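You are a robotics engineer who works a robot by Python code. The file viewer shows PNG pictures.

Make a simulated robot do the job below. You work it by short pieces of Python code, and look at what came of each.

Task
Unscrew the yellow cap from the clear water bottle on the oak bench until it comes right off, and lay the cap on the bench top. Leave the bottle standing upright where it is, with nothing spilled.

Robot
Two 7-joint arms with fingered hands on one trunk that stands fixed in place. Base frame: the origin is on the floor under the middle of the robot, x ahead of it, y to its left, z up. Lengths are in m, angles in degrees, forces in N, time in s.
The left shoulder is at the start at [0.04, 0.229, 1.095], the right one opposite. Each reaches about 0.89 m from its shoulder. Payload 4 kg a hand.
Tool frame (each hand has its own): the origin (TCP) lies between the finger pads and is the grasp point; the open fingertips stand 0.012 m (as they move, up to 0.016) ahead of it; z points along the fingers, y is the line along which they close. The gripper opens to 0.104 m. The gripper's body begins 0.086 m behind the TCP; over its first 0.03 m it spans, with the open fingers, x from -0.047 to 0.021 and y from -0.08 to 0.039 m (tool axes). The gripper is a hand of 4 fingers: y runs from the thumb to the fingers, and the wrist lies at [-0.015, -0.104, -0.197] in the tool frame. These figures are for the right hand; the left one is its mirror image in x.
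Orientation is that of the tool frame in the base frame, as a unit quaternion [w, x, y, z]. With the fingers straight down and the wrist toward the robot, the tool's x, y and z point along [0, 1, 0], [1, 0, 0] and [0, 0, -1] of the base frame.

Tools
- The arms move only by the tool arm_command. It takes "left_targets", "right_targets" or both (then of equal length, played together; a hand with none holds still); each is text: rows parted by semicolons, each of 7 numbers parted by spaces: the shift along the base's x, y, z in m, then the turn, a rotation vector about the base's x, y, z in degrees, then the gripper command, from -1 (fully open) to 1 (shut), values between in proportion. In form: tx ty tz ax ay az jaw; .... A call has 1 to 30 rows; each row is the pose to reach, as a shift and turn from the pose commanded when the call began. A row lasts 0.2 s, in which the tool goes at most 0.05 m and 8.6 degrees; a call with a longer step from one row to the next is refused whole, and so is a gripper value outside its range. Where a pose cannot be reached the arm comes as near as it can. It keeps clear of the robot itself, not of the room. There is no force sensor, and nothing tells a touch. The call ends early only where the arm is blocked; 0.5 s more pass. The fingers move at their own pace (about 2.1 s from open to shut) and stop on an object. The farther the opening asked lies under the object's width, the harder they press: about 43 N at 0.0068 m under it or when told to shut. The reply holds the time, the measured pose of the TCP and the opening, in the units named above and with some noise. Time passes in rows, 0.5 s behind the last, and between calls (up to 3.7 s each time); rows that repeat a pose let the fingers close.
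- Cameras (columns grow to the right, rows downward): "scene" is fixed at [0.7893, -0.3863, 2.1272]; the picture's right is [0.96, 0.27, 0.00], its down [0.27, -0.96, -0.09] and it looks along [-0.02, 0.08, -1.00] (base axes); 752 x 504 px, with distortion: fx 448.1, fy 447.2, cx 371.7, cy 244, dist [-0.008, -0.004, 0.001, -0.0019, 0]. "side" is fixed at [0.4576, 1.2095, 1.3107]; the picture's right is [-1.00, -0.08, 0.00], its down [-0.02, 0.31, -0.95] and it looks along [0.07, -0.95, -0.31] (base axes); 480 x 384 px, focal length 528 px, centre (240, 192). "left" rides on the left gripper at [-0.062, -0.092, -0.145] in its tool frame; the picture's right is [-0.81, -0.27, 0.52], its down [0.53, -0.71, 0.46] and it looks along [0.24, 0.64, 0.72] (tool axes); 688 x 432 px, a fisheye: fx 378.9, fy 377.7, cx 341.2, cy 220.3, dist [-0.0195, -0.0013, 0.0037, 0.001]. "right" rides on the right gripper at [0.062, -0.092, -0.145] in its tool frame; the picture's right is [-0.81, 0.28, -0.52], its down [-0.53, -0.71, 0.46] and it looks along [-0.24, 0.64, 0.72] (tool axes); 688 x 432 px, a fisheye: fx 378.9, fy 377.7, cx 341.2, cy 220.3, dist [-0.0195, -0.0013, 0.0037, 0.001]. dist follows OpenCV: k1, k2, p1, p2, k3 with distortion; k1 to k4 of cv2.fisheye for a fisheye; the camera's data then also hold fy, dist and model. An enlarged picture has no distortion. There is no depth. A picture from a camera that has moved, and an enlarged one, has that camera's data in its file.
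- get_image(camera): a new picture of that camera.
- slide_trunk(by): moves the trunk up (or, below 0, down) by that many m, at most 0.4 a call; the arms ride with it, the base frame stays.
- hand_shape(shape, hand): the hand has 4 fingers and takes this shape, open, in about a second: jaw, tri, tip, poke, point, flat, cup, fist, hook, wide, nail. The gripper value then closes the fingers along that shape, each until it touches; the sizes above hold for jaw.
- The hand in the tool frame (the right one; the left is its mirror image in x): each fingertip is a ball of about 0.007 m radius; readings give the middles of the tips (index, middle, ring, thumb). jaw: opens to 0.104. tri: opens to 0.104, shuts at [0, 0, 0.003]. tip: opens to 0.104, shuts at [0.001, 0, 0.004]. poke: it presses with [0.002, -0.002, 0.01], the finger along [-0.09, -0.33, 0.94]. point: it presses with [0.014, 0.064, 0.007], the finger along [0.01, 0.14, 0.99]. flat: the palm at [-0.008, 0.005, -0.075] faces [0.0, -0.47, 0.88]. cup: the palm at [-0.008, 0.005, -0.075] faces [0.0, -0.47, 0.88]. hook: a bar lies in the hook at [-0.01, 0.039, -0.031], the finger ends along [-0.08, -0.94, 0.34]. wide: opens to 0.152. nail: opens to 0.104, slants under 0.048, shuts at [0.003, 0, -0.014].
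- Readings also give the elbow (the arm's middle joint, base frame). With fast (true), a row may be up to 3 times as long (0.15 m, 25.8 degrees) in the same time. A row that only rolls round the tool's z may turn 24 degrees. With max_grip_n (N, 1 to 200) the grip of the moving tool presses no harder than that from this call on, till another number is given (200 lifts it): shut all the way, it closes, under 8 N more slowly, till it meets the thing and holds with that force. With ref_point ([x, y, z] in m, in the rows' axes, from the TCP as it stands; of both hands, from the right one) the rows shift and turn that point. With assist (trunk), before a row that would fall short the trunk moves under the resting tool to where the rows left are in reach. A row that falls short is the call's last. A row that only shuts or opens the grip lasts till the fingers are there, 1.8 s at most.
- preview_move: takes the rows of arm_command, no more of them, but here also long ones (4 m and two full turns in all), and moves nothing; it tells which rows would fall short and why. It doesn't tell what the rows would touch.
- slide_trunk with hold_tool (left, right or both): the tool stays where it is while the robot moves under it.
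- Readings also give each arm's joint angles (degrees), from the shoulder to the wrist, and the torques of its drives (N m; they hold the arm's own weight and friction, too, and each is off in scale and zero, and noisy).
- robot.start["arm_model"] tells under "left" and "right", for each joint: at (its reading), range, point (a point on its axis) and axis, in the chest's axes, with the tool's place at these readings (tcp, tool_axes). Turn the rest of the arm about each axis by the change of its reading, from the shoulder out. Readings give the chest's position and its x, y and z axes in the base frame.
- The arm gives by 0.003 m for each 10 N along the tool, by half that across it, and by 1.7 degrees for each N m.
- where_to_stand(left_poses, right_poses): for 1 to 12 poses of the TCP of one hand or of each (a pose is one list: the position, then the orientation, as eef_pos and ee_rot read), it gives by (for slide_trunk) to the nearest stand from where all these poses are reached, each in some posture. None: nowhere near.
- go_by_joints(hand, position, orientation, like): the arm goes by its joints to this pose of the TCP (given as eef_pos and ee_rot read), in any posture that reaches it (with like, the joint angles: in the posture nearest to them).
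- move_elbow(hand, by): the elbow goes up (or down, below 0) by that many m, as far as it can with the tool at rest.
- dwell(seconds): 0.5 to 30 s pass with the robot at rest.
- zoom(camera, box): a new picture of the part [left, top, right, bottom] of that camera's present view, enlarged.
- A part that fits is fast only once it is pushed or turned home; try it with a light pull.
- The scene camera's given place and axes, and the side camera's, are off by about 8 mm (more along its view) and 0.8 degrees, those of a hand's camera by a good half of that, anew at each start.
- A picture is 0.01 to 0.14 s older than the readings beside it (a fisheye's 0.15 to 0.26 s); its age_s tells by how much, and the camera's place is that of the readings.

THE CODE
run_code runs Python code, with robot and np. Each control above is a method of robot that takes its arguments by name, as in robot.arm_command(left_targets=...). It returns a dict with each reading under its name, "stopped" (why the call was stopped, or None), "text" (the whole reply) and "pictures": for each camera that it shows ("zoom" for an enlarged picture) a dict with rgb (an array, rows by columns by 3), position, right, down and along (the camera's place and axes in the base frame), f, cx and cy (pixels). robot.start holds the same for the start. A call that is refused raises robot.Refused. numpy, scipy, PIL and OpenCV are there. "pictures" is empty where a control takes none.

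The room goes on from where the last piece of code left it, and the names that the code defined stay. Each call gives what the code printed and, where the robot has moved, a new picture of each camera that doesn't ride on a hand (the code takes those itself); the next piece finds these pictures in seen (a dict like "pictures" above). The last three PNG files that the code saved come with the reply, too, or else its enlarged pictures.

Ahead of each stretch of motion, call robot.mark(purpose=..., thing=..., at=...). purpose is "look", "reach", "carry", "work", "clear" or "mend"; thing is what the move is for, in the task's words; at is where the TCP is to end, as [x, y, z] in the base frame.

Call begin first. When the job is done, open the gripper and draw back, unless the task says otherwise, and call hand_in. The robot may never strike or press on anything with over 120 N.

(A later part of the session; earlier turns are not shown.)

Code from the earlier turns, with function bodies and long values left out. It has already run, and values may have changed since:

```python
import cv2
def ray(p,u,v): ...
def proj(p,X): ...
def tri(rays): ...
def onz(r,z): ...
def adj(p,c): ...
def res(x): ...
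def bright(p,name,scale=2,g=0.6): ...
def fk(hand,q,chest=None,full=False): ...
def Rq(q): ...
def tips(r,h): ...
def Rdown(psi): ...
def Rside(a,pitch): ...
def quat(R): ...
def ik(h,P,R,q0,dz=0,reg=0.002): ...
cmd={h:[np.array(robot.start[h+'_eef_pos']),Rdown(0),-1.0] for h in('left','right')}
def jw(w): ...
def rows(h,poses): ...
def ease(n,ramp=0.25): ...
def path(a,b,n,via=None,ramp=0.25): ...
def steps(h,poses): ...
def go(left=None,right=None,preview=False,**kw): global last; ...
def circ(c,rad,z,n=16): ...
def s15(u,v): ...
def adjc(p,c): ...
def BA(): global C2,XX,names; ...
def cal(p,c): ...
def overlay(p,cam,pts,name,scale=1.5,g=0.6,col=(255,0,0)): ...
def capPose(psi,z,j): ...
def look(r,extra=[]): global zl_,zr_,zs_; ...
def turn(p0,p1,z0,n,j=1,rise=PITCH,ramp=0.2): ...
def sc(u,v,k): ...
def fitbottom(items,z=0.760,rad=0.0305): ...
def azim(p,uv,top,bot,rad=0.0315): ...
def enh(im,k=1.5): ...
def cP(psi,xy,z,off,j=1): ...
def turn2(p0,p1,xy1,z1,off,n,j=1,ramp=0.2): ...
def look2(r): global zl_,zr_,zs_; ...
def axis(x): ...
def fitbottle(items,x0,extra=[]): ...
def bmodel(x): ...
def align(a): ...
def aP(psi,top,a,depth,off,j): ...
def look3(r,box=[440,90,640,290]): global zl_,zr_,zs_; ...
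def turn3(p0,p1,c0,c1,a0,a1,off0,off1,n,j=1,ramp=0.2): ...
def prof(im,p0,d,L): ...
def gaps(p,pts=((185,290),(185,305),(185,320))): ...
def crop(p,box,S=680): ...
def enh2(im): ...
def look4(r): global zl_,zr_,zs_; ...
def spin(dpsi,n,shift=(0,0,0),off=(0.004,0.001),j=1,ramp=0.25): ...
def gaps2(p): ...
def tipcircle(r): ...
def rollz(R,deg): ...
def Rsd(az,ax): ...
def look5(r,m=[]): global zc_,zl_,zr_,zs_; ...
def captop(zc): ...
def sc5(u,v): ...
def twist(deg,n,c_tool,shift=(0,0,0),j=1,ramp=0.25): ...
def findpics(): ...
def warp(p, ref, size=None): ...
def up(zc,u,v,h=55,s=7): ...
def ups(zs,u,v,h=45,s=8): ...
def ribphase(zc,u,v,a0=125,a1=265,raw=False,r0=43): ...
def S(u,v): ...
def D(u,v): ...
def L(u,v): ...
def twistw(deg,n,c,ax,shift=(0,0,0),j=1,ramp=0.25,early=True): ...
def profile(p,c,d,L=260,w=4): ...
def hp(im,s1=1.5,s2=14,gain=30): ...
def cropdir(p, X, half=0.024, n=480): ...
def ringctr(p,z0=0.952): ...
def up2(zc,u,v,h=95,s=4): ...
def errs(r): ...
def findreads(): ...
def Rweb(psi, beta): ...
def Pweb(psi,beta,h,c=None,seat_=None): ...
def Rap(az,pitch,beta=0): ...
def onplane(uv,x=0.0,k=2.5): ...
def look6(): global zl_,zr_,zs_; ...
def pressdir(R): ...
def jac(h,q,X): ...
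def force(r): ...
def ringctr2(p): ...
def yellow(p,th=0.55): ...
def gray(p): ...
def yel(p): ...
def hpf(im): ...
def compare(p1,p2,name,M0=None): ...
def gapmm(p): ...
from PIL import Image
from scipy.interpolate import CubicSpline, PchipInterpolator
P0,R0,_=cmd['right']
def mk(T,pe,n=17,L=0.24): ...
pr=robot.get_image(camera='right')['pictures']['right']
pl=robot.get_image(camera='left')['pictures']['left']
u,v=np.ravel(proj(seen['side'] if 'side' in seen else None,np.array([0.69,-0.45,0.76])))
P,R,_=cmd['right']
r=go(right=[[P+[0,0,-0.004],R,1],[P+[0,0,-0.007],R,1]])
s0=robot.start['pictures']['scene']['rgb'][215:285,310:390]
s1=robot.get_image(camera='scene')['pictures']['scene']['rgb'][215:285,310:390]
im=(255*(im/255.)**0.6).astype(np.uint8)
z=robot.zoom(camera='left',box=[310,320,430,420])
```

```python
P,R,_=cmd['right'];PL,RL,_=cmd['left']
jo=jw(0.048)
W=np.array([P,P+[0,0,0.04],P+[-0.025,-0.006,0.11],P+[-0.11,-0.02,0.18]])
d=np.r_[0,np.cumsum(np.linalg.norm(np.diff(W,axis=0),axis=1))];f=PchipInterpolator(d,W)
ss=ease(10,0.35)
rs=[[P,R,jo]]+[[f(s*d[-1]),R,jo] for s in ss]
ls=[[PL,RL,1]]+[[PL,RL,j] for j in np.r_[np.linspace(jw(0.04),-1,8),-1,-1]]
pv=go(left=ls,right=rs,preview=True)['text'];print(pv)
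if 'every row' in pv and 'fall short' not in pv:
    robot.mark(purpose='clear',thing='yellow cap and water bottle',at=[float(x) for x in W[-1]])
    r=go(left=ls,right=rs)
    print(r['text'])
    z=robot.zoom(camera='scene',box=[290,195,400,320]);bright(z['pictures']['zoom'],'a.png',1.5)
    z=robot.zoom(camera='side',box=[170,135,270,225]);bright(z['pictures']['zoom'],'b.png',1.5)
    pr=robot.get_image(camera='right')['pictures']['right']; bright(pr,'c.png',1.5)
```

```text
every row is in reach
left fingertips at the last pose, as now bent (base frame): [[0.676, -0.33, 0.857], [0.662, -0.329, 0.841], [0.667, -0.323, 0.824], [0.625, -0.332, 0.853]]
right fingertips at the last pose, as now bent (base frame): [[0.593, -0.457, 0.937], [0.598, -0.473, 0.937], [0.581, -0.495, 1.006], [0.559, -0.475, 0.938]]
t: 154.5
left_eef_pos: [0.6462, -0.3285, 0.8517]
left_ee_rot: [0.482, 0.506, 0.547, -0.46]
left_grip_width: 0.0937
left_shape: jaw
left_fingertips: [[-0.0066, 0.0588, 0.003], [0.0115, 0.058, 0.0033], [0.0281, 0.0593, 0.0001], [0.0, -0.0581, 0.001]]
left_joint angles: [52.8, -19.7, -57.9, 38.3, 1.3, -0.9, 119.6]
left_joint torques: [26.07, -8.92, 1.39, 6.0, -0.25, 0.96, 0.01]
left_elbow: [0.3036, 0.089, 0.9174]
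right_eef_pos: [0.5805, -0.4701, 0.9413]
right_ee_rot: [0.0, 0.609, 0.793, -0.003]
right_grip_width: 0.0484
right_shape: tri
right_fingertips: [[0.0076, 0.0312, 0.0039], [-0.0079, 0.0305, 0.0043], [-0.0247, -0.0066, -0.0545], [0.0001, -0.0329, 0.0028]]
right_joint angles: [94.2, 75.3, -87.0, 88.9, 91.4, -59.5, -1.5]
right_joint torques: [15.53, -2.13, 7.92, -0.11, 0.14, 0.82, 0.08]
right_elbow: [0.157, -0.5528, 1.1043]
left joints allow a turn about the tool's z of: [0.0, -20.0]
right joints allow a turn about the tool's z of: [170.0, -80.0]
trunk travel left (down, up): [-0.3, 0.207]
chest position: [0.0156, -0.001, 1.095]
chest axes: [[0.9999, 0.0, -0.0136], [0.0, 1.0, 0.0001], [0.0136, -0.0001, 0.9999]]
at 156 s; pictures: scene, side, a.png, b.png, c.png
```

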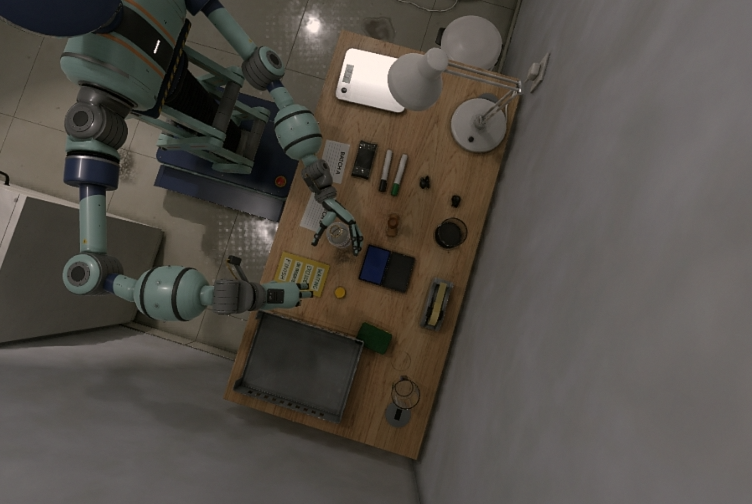

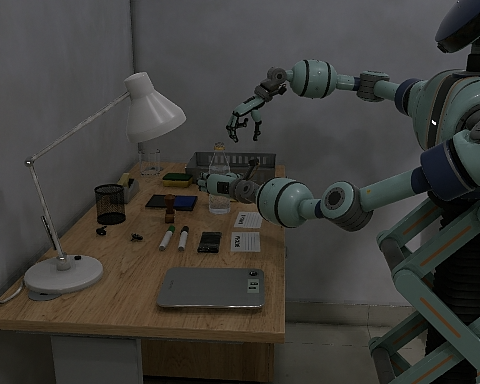

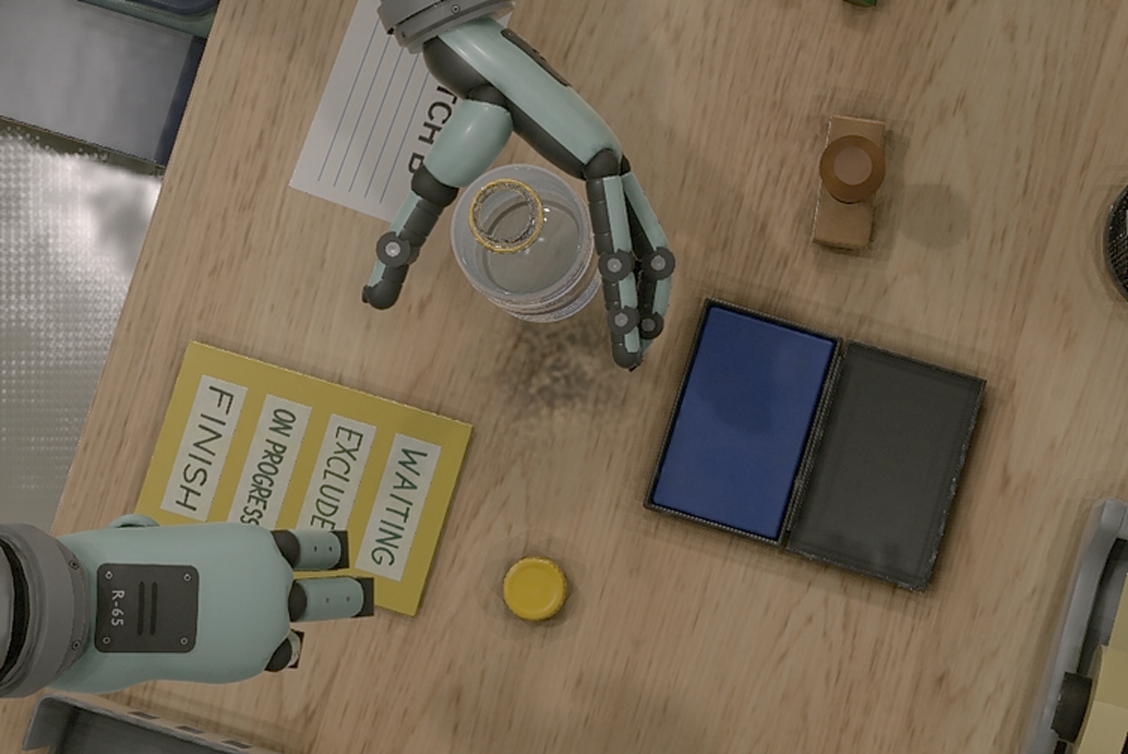

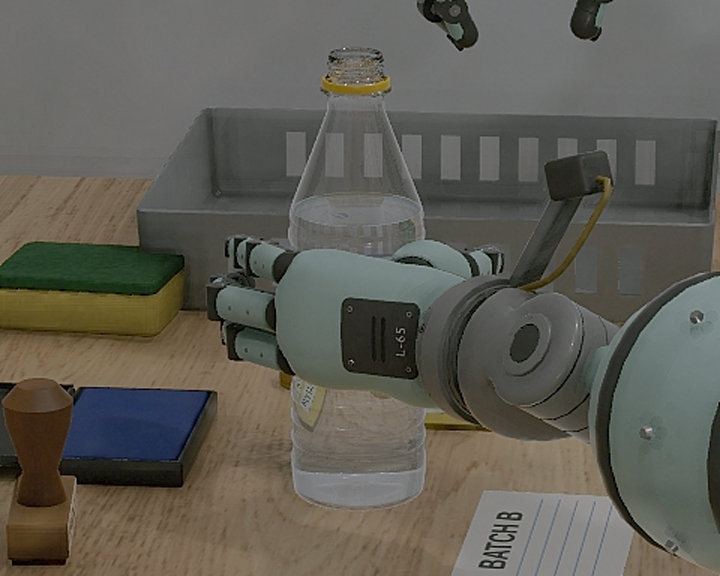

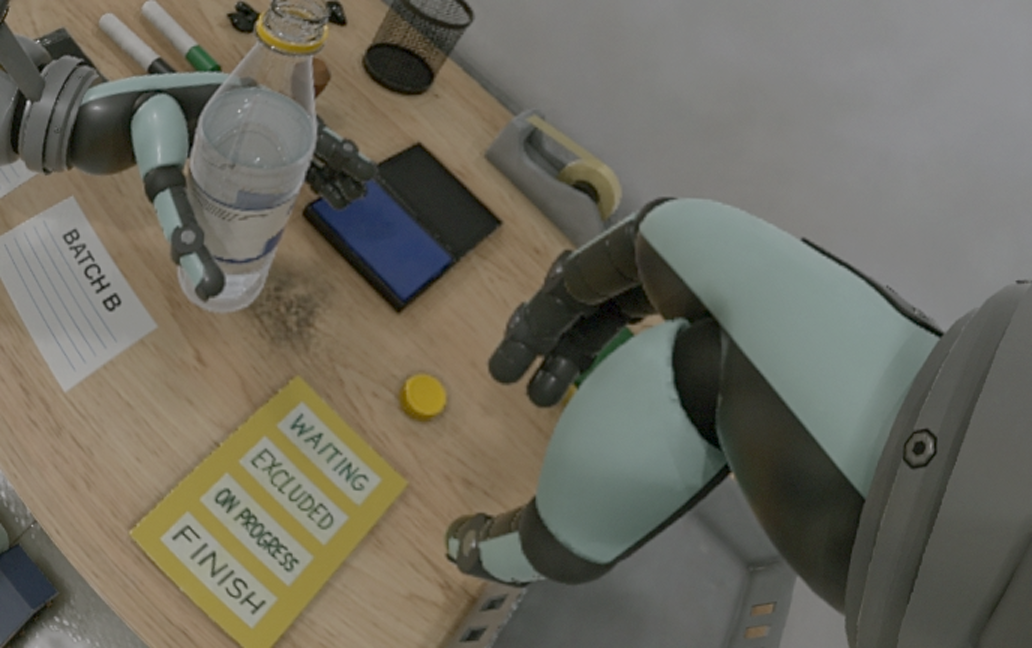

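```python
PL,RL,_=cmd['left'];b=-RL[:,2]
W=np.array([PL,PL+0.045*b+[0.001,0,0.002],PL+0.10*b+[-0.002,0,0.012],PL+0.15*b+[-0.025,0,0.04],PL+0.18*b+[-0.075,0,0.075]])
d=np.r_[0,np.cumsum(np.linalg.norm(np.diff(W,axis=0),axis=1))];f=PchipInterpolator(d,W)
ls=[[f(s*d[-1]),RL,-1] for s in ease(11,0.35)]
print(np.round([q[0] for q in ls],3))
pv=go(left=ls,preview=True)['text'];print(pv)
if 'every row' in pv and 'fall short' not in pv:
    robot.mark(purpose='clear',thing='water bottle',at=[float(x) for x in W[-1]])
    r=go(left=ls)
    print(r['text'])
    z=robot.zoom(camera='scene',box=[290,195,400,320]);bright(z['pictures']['zoom'],'a.png',1.5)
    z=robot.zoom(camera='side',box=[170,135,270,225]);bright(z['pictures']['zoom'],'b.png',1.5)
    pr=robot.get_image(camera='right')['pictures']['right']; bright(pr,'c.png',1.5)
```

```text
[[ 0.648 -0.325  0.852]
 [ 0.647 -0.312  0.854]
 [ 0.646 -0.291  0.857]
 [ 0.644 -0.261  0.864]
 [ 0.639 -0.23   0.874]
 [ 0.629 -0.202  0.89 ]
 [ 0.612 -0.179  0.909]
 [ 0.593 -0.164  0.925]
 [ 0.576 -0.156  0.937]
 [ 0.565 -0.152  0.944]
 [ 0.561 -0.151  0.946]]
every row is in reach
left fingertips at the last pose, as now bent (base frame): [[0.618, -0.15, 0.952], [0.618, -0.149, 0.935], [0.618, -0.143, 0.918], [0.501, -0.155, 0.948]]
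t: 161.1
left_eef_pos: [0.5591, -0.1518, 0.9479]
left_ee_rot: [0.483, 0.505, 0.549, -0.459]
left_grip_width: 0.0938
left_shape: jaw
left_fingertips: [[-0.0066, 0.0588, 0.003], [0.0112, 0.0592, 0.0041], [0.0281, 0.0593, 0.0001], [0.0005, -0.0584, 0.0012]]
left_joint angles: [48.9, 19.6, -63.0, 104.5, 9.3, -30.5, 128.6]
left_joint torques: [23.17, -2.22, 5.32, 3.75, -0.49, 0.79, -0.02]
left_elbow: [0.3008, 0.3182, 0.8852]
right_eef_pos: [0.5791, -0.4712, 0.9403]
right_ee_rot: [0.0, 0.609, 0.793, -0.003]
right_grip_width: 0.0484
right_shape: tri
right_fingertips: [[0.0076, 0.0312, 0.0039], [-0.0079, 0.0305, 0.0043], [-0.0247, -0.0066, -0.0545], [0.0001, -0.0329, 0.0028]]
right_joint angles: [94.1, 75.3, -87.0, 88.8, 91.5, -59.5, -1.7]
right_joint torques: [15.65, -1.51, 7.82, 0.32, 0.06, 0.96, 0.13]
right_elbow: [0.1552, -0.5533, 1.1085]
left joints allow a turn about the tool's z of: [350.0, -170.0]
trunk travel left (down, up): [-0.3, 0.207]
chest position: [0.0155, -0.0009, 1.095]
chest axes: [[0.9999, 0.0, -0.0136], [0.0, 1.0, 0.0], [0.0136, 0.0, 0.9999]]
at 163 s; pictures: scene, side, a.png, b.png, c.png
```

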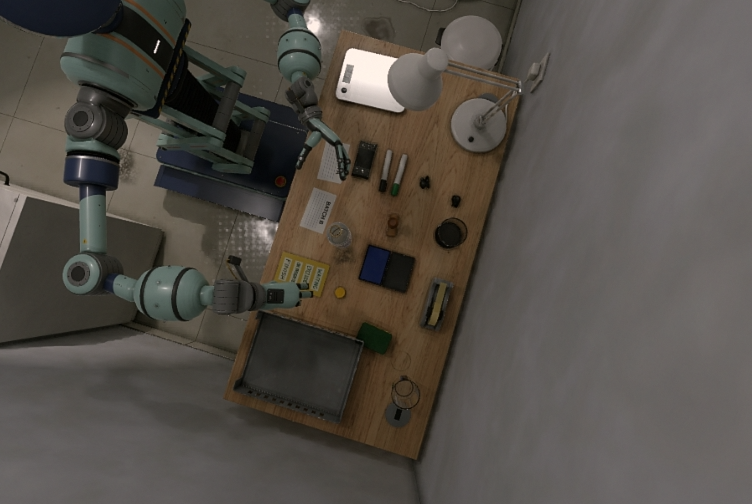

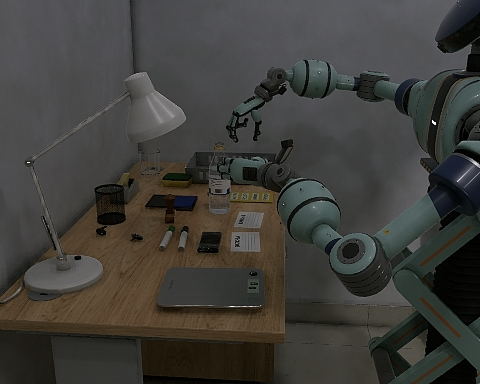

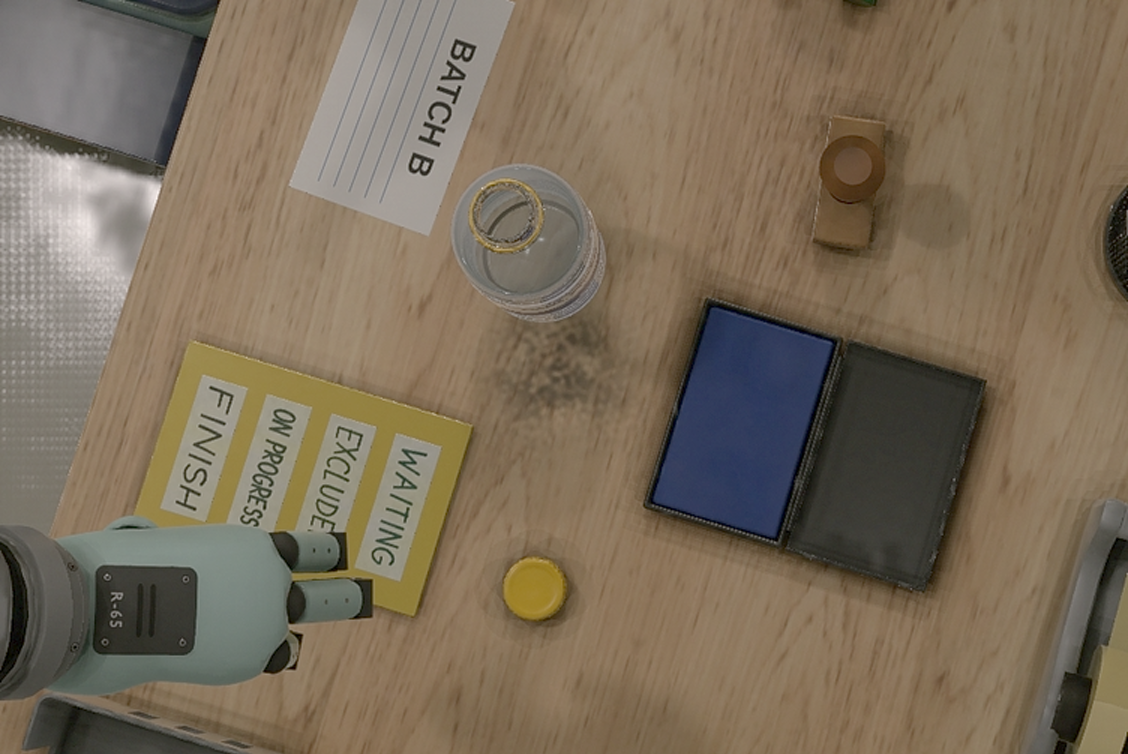

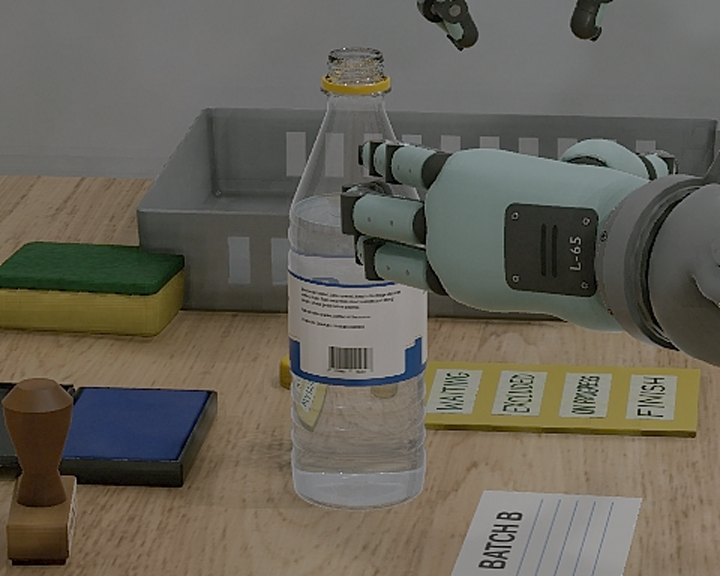

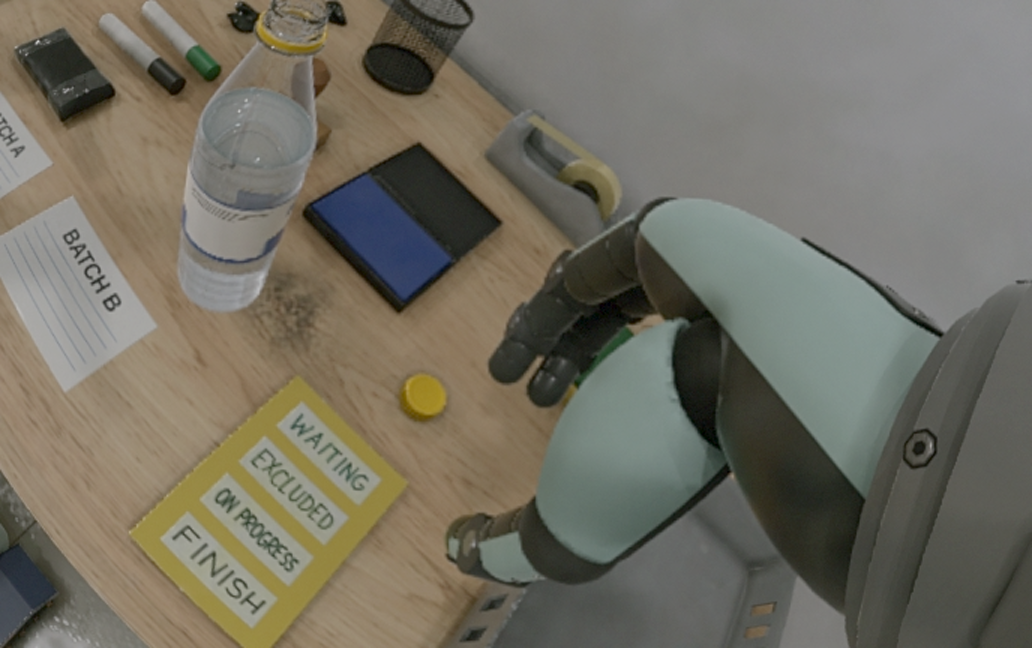

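```python
def cmp(cam,box,k,name):
    a=robot.start['pictures'][cam]['rgb'];b=robot.get_image(camera=cam)['pictures'][cam]['rgb']
    l,t,r_,bt=box
    im=np.hstack([a[t:bt,l:r_],b[t:bt,l:r_]]);im=(255*(im/255.)**0.6).astype(np.uint8)
    Image.fromarray(cv2.resize(im,None,fx=k,fy=k,interpolation=cv2.INTER_CUBIC)).save(name)
cmp('scene',(220,20,530,470),2,'a.png');cmp('side',(195,135,245,222),9,'b.png')
z=robot.zoom(camera='scene',box=[290,195,400,320]);pc=cal(z['pictures']['zoom'],'scene')
print('neck ring',onz(pc,506/1.5,216/1.5,0.75+0.198) if True else '', 'cap',onz(pc,535/1.5,589/1.5,0.76))
```

```text
Traceback (most recent call last):
  File "code131", line 8, in <module>
    print('neck ring',onz(pc,506/1.5,216/1.5,0.75+0.198) if True else '', 'cap',onz(pc,535/1.5,589/1.5,0.76))
                      ~~~^^^^^^^^^^^^^^^^^^^^^^^^^^^^^^^
TypeError: onz() takes 2 positional arguments but 4 were given
at 167 s; pictures: a.png, b.png
```

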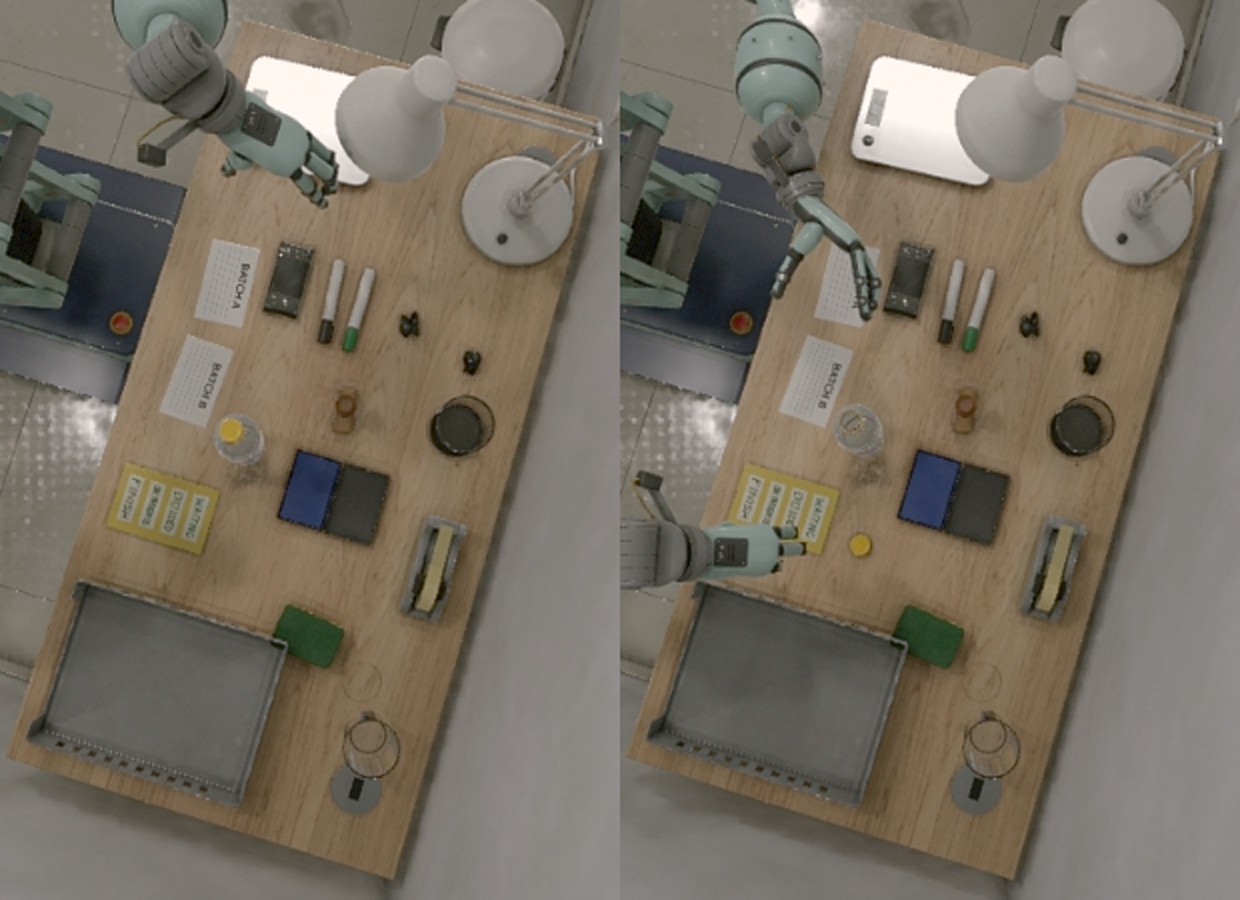

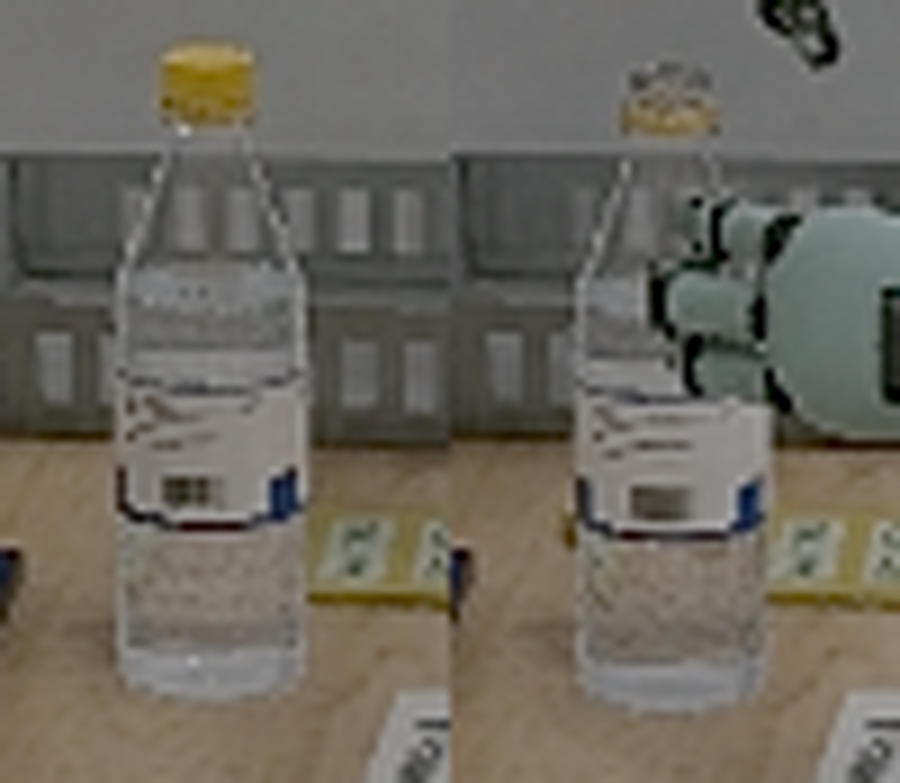

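Request:
hand_in()

```text
Handed in.
```

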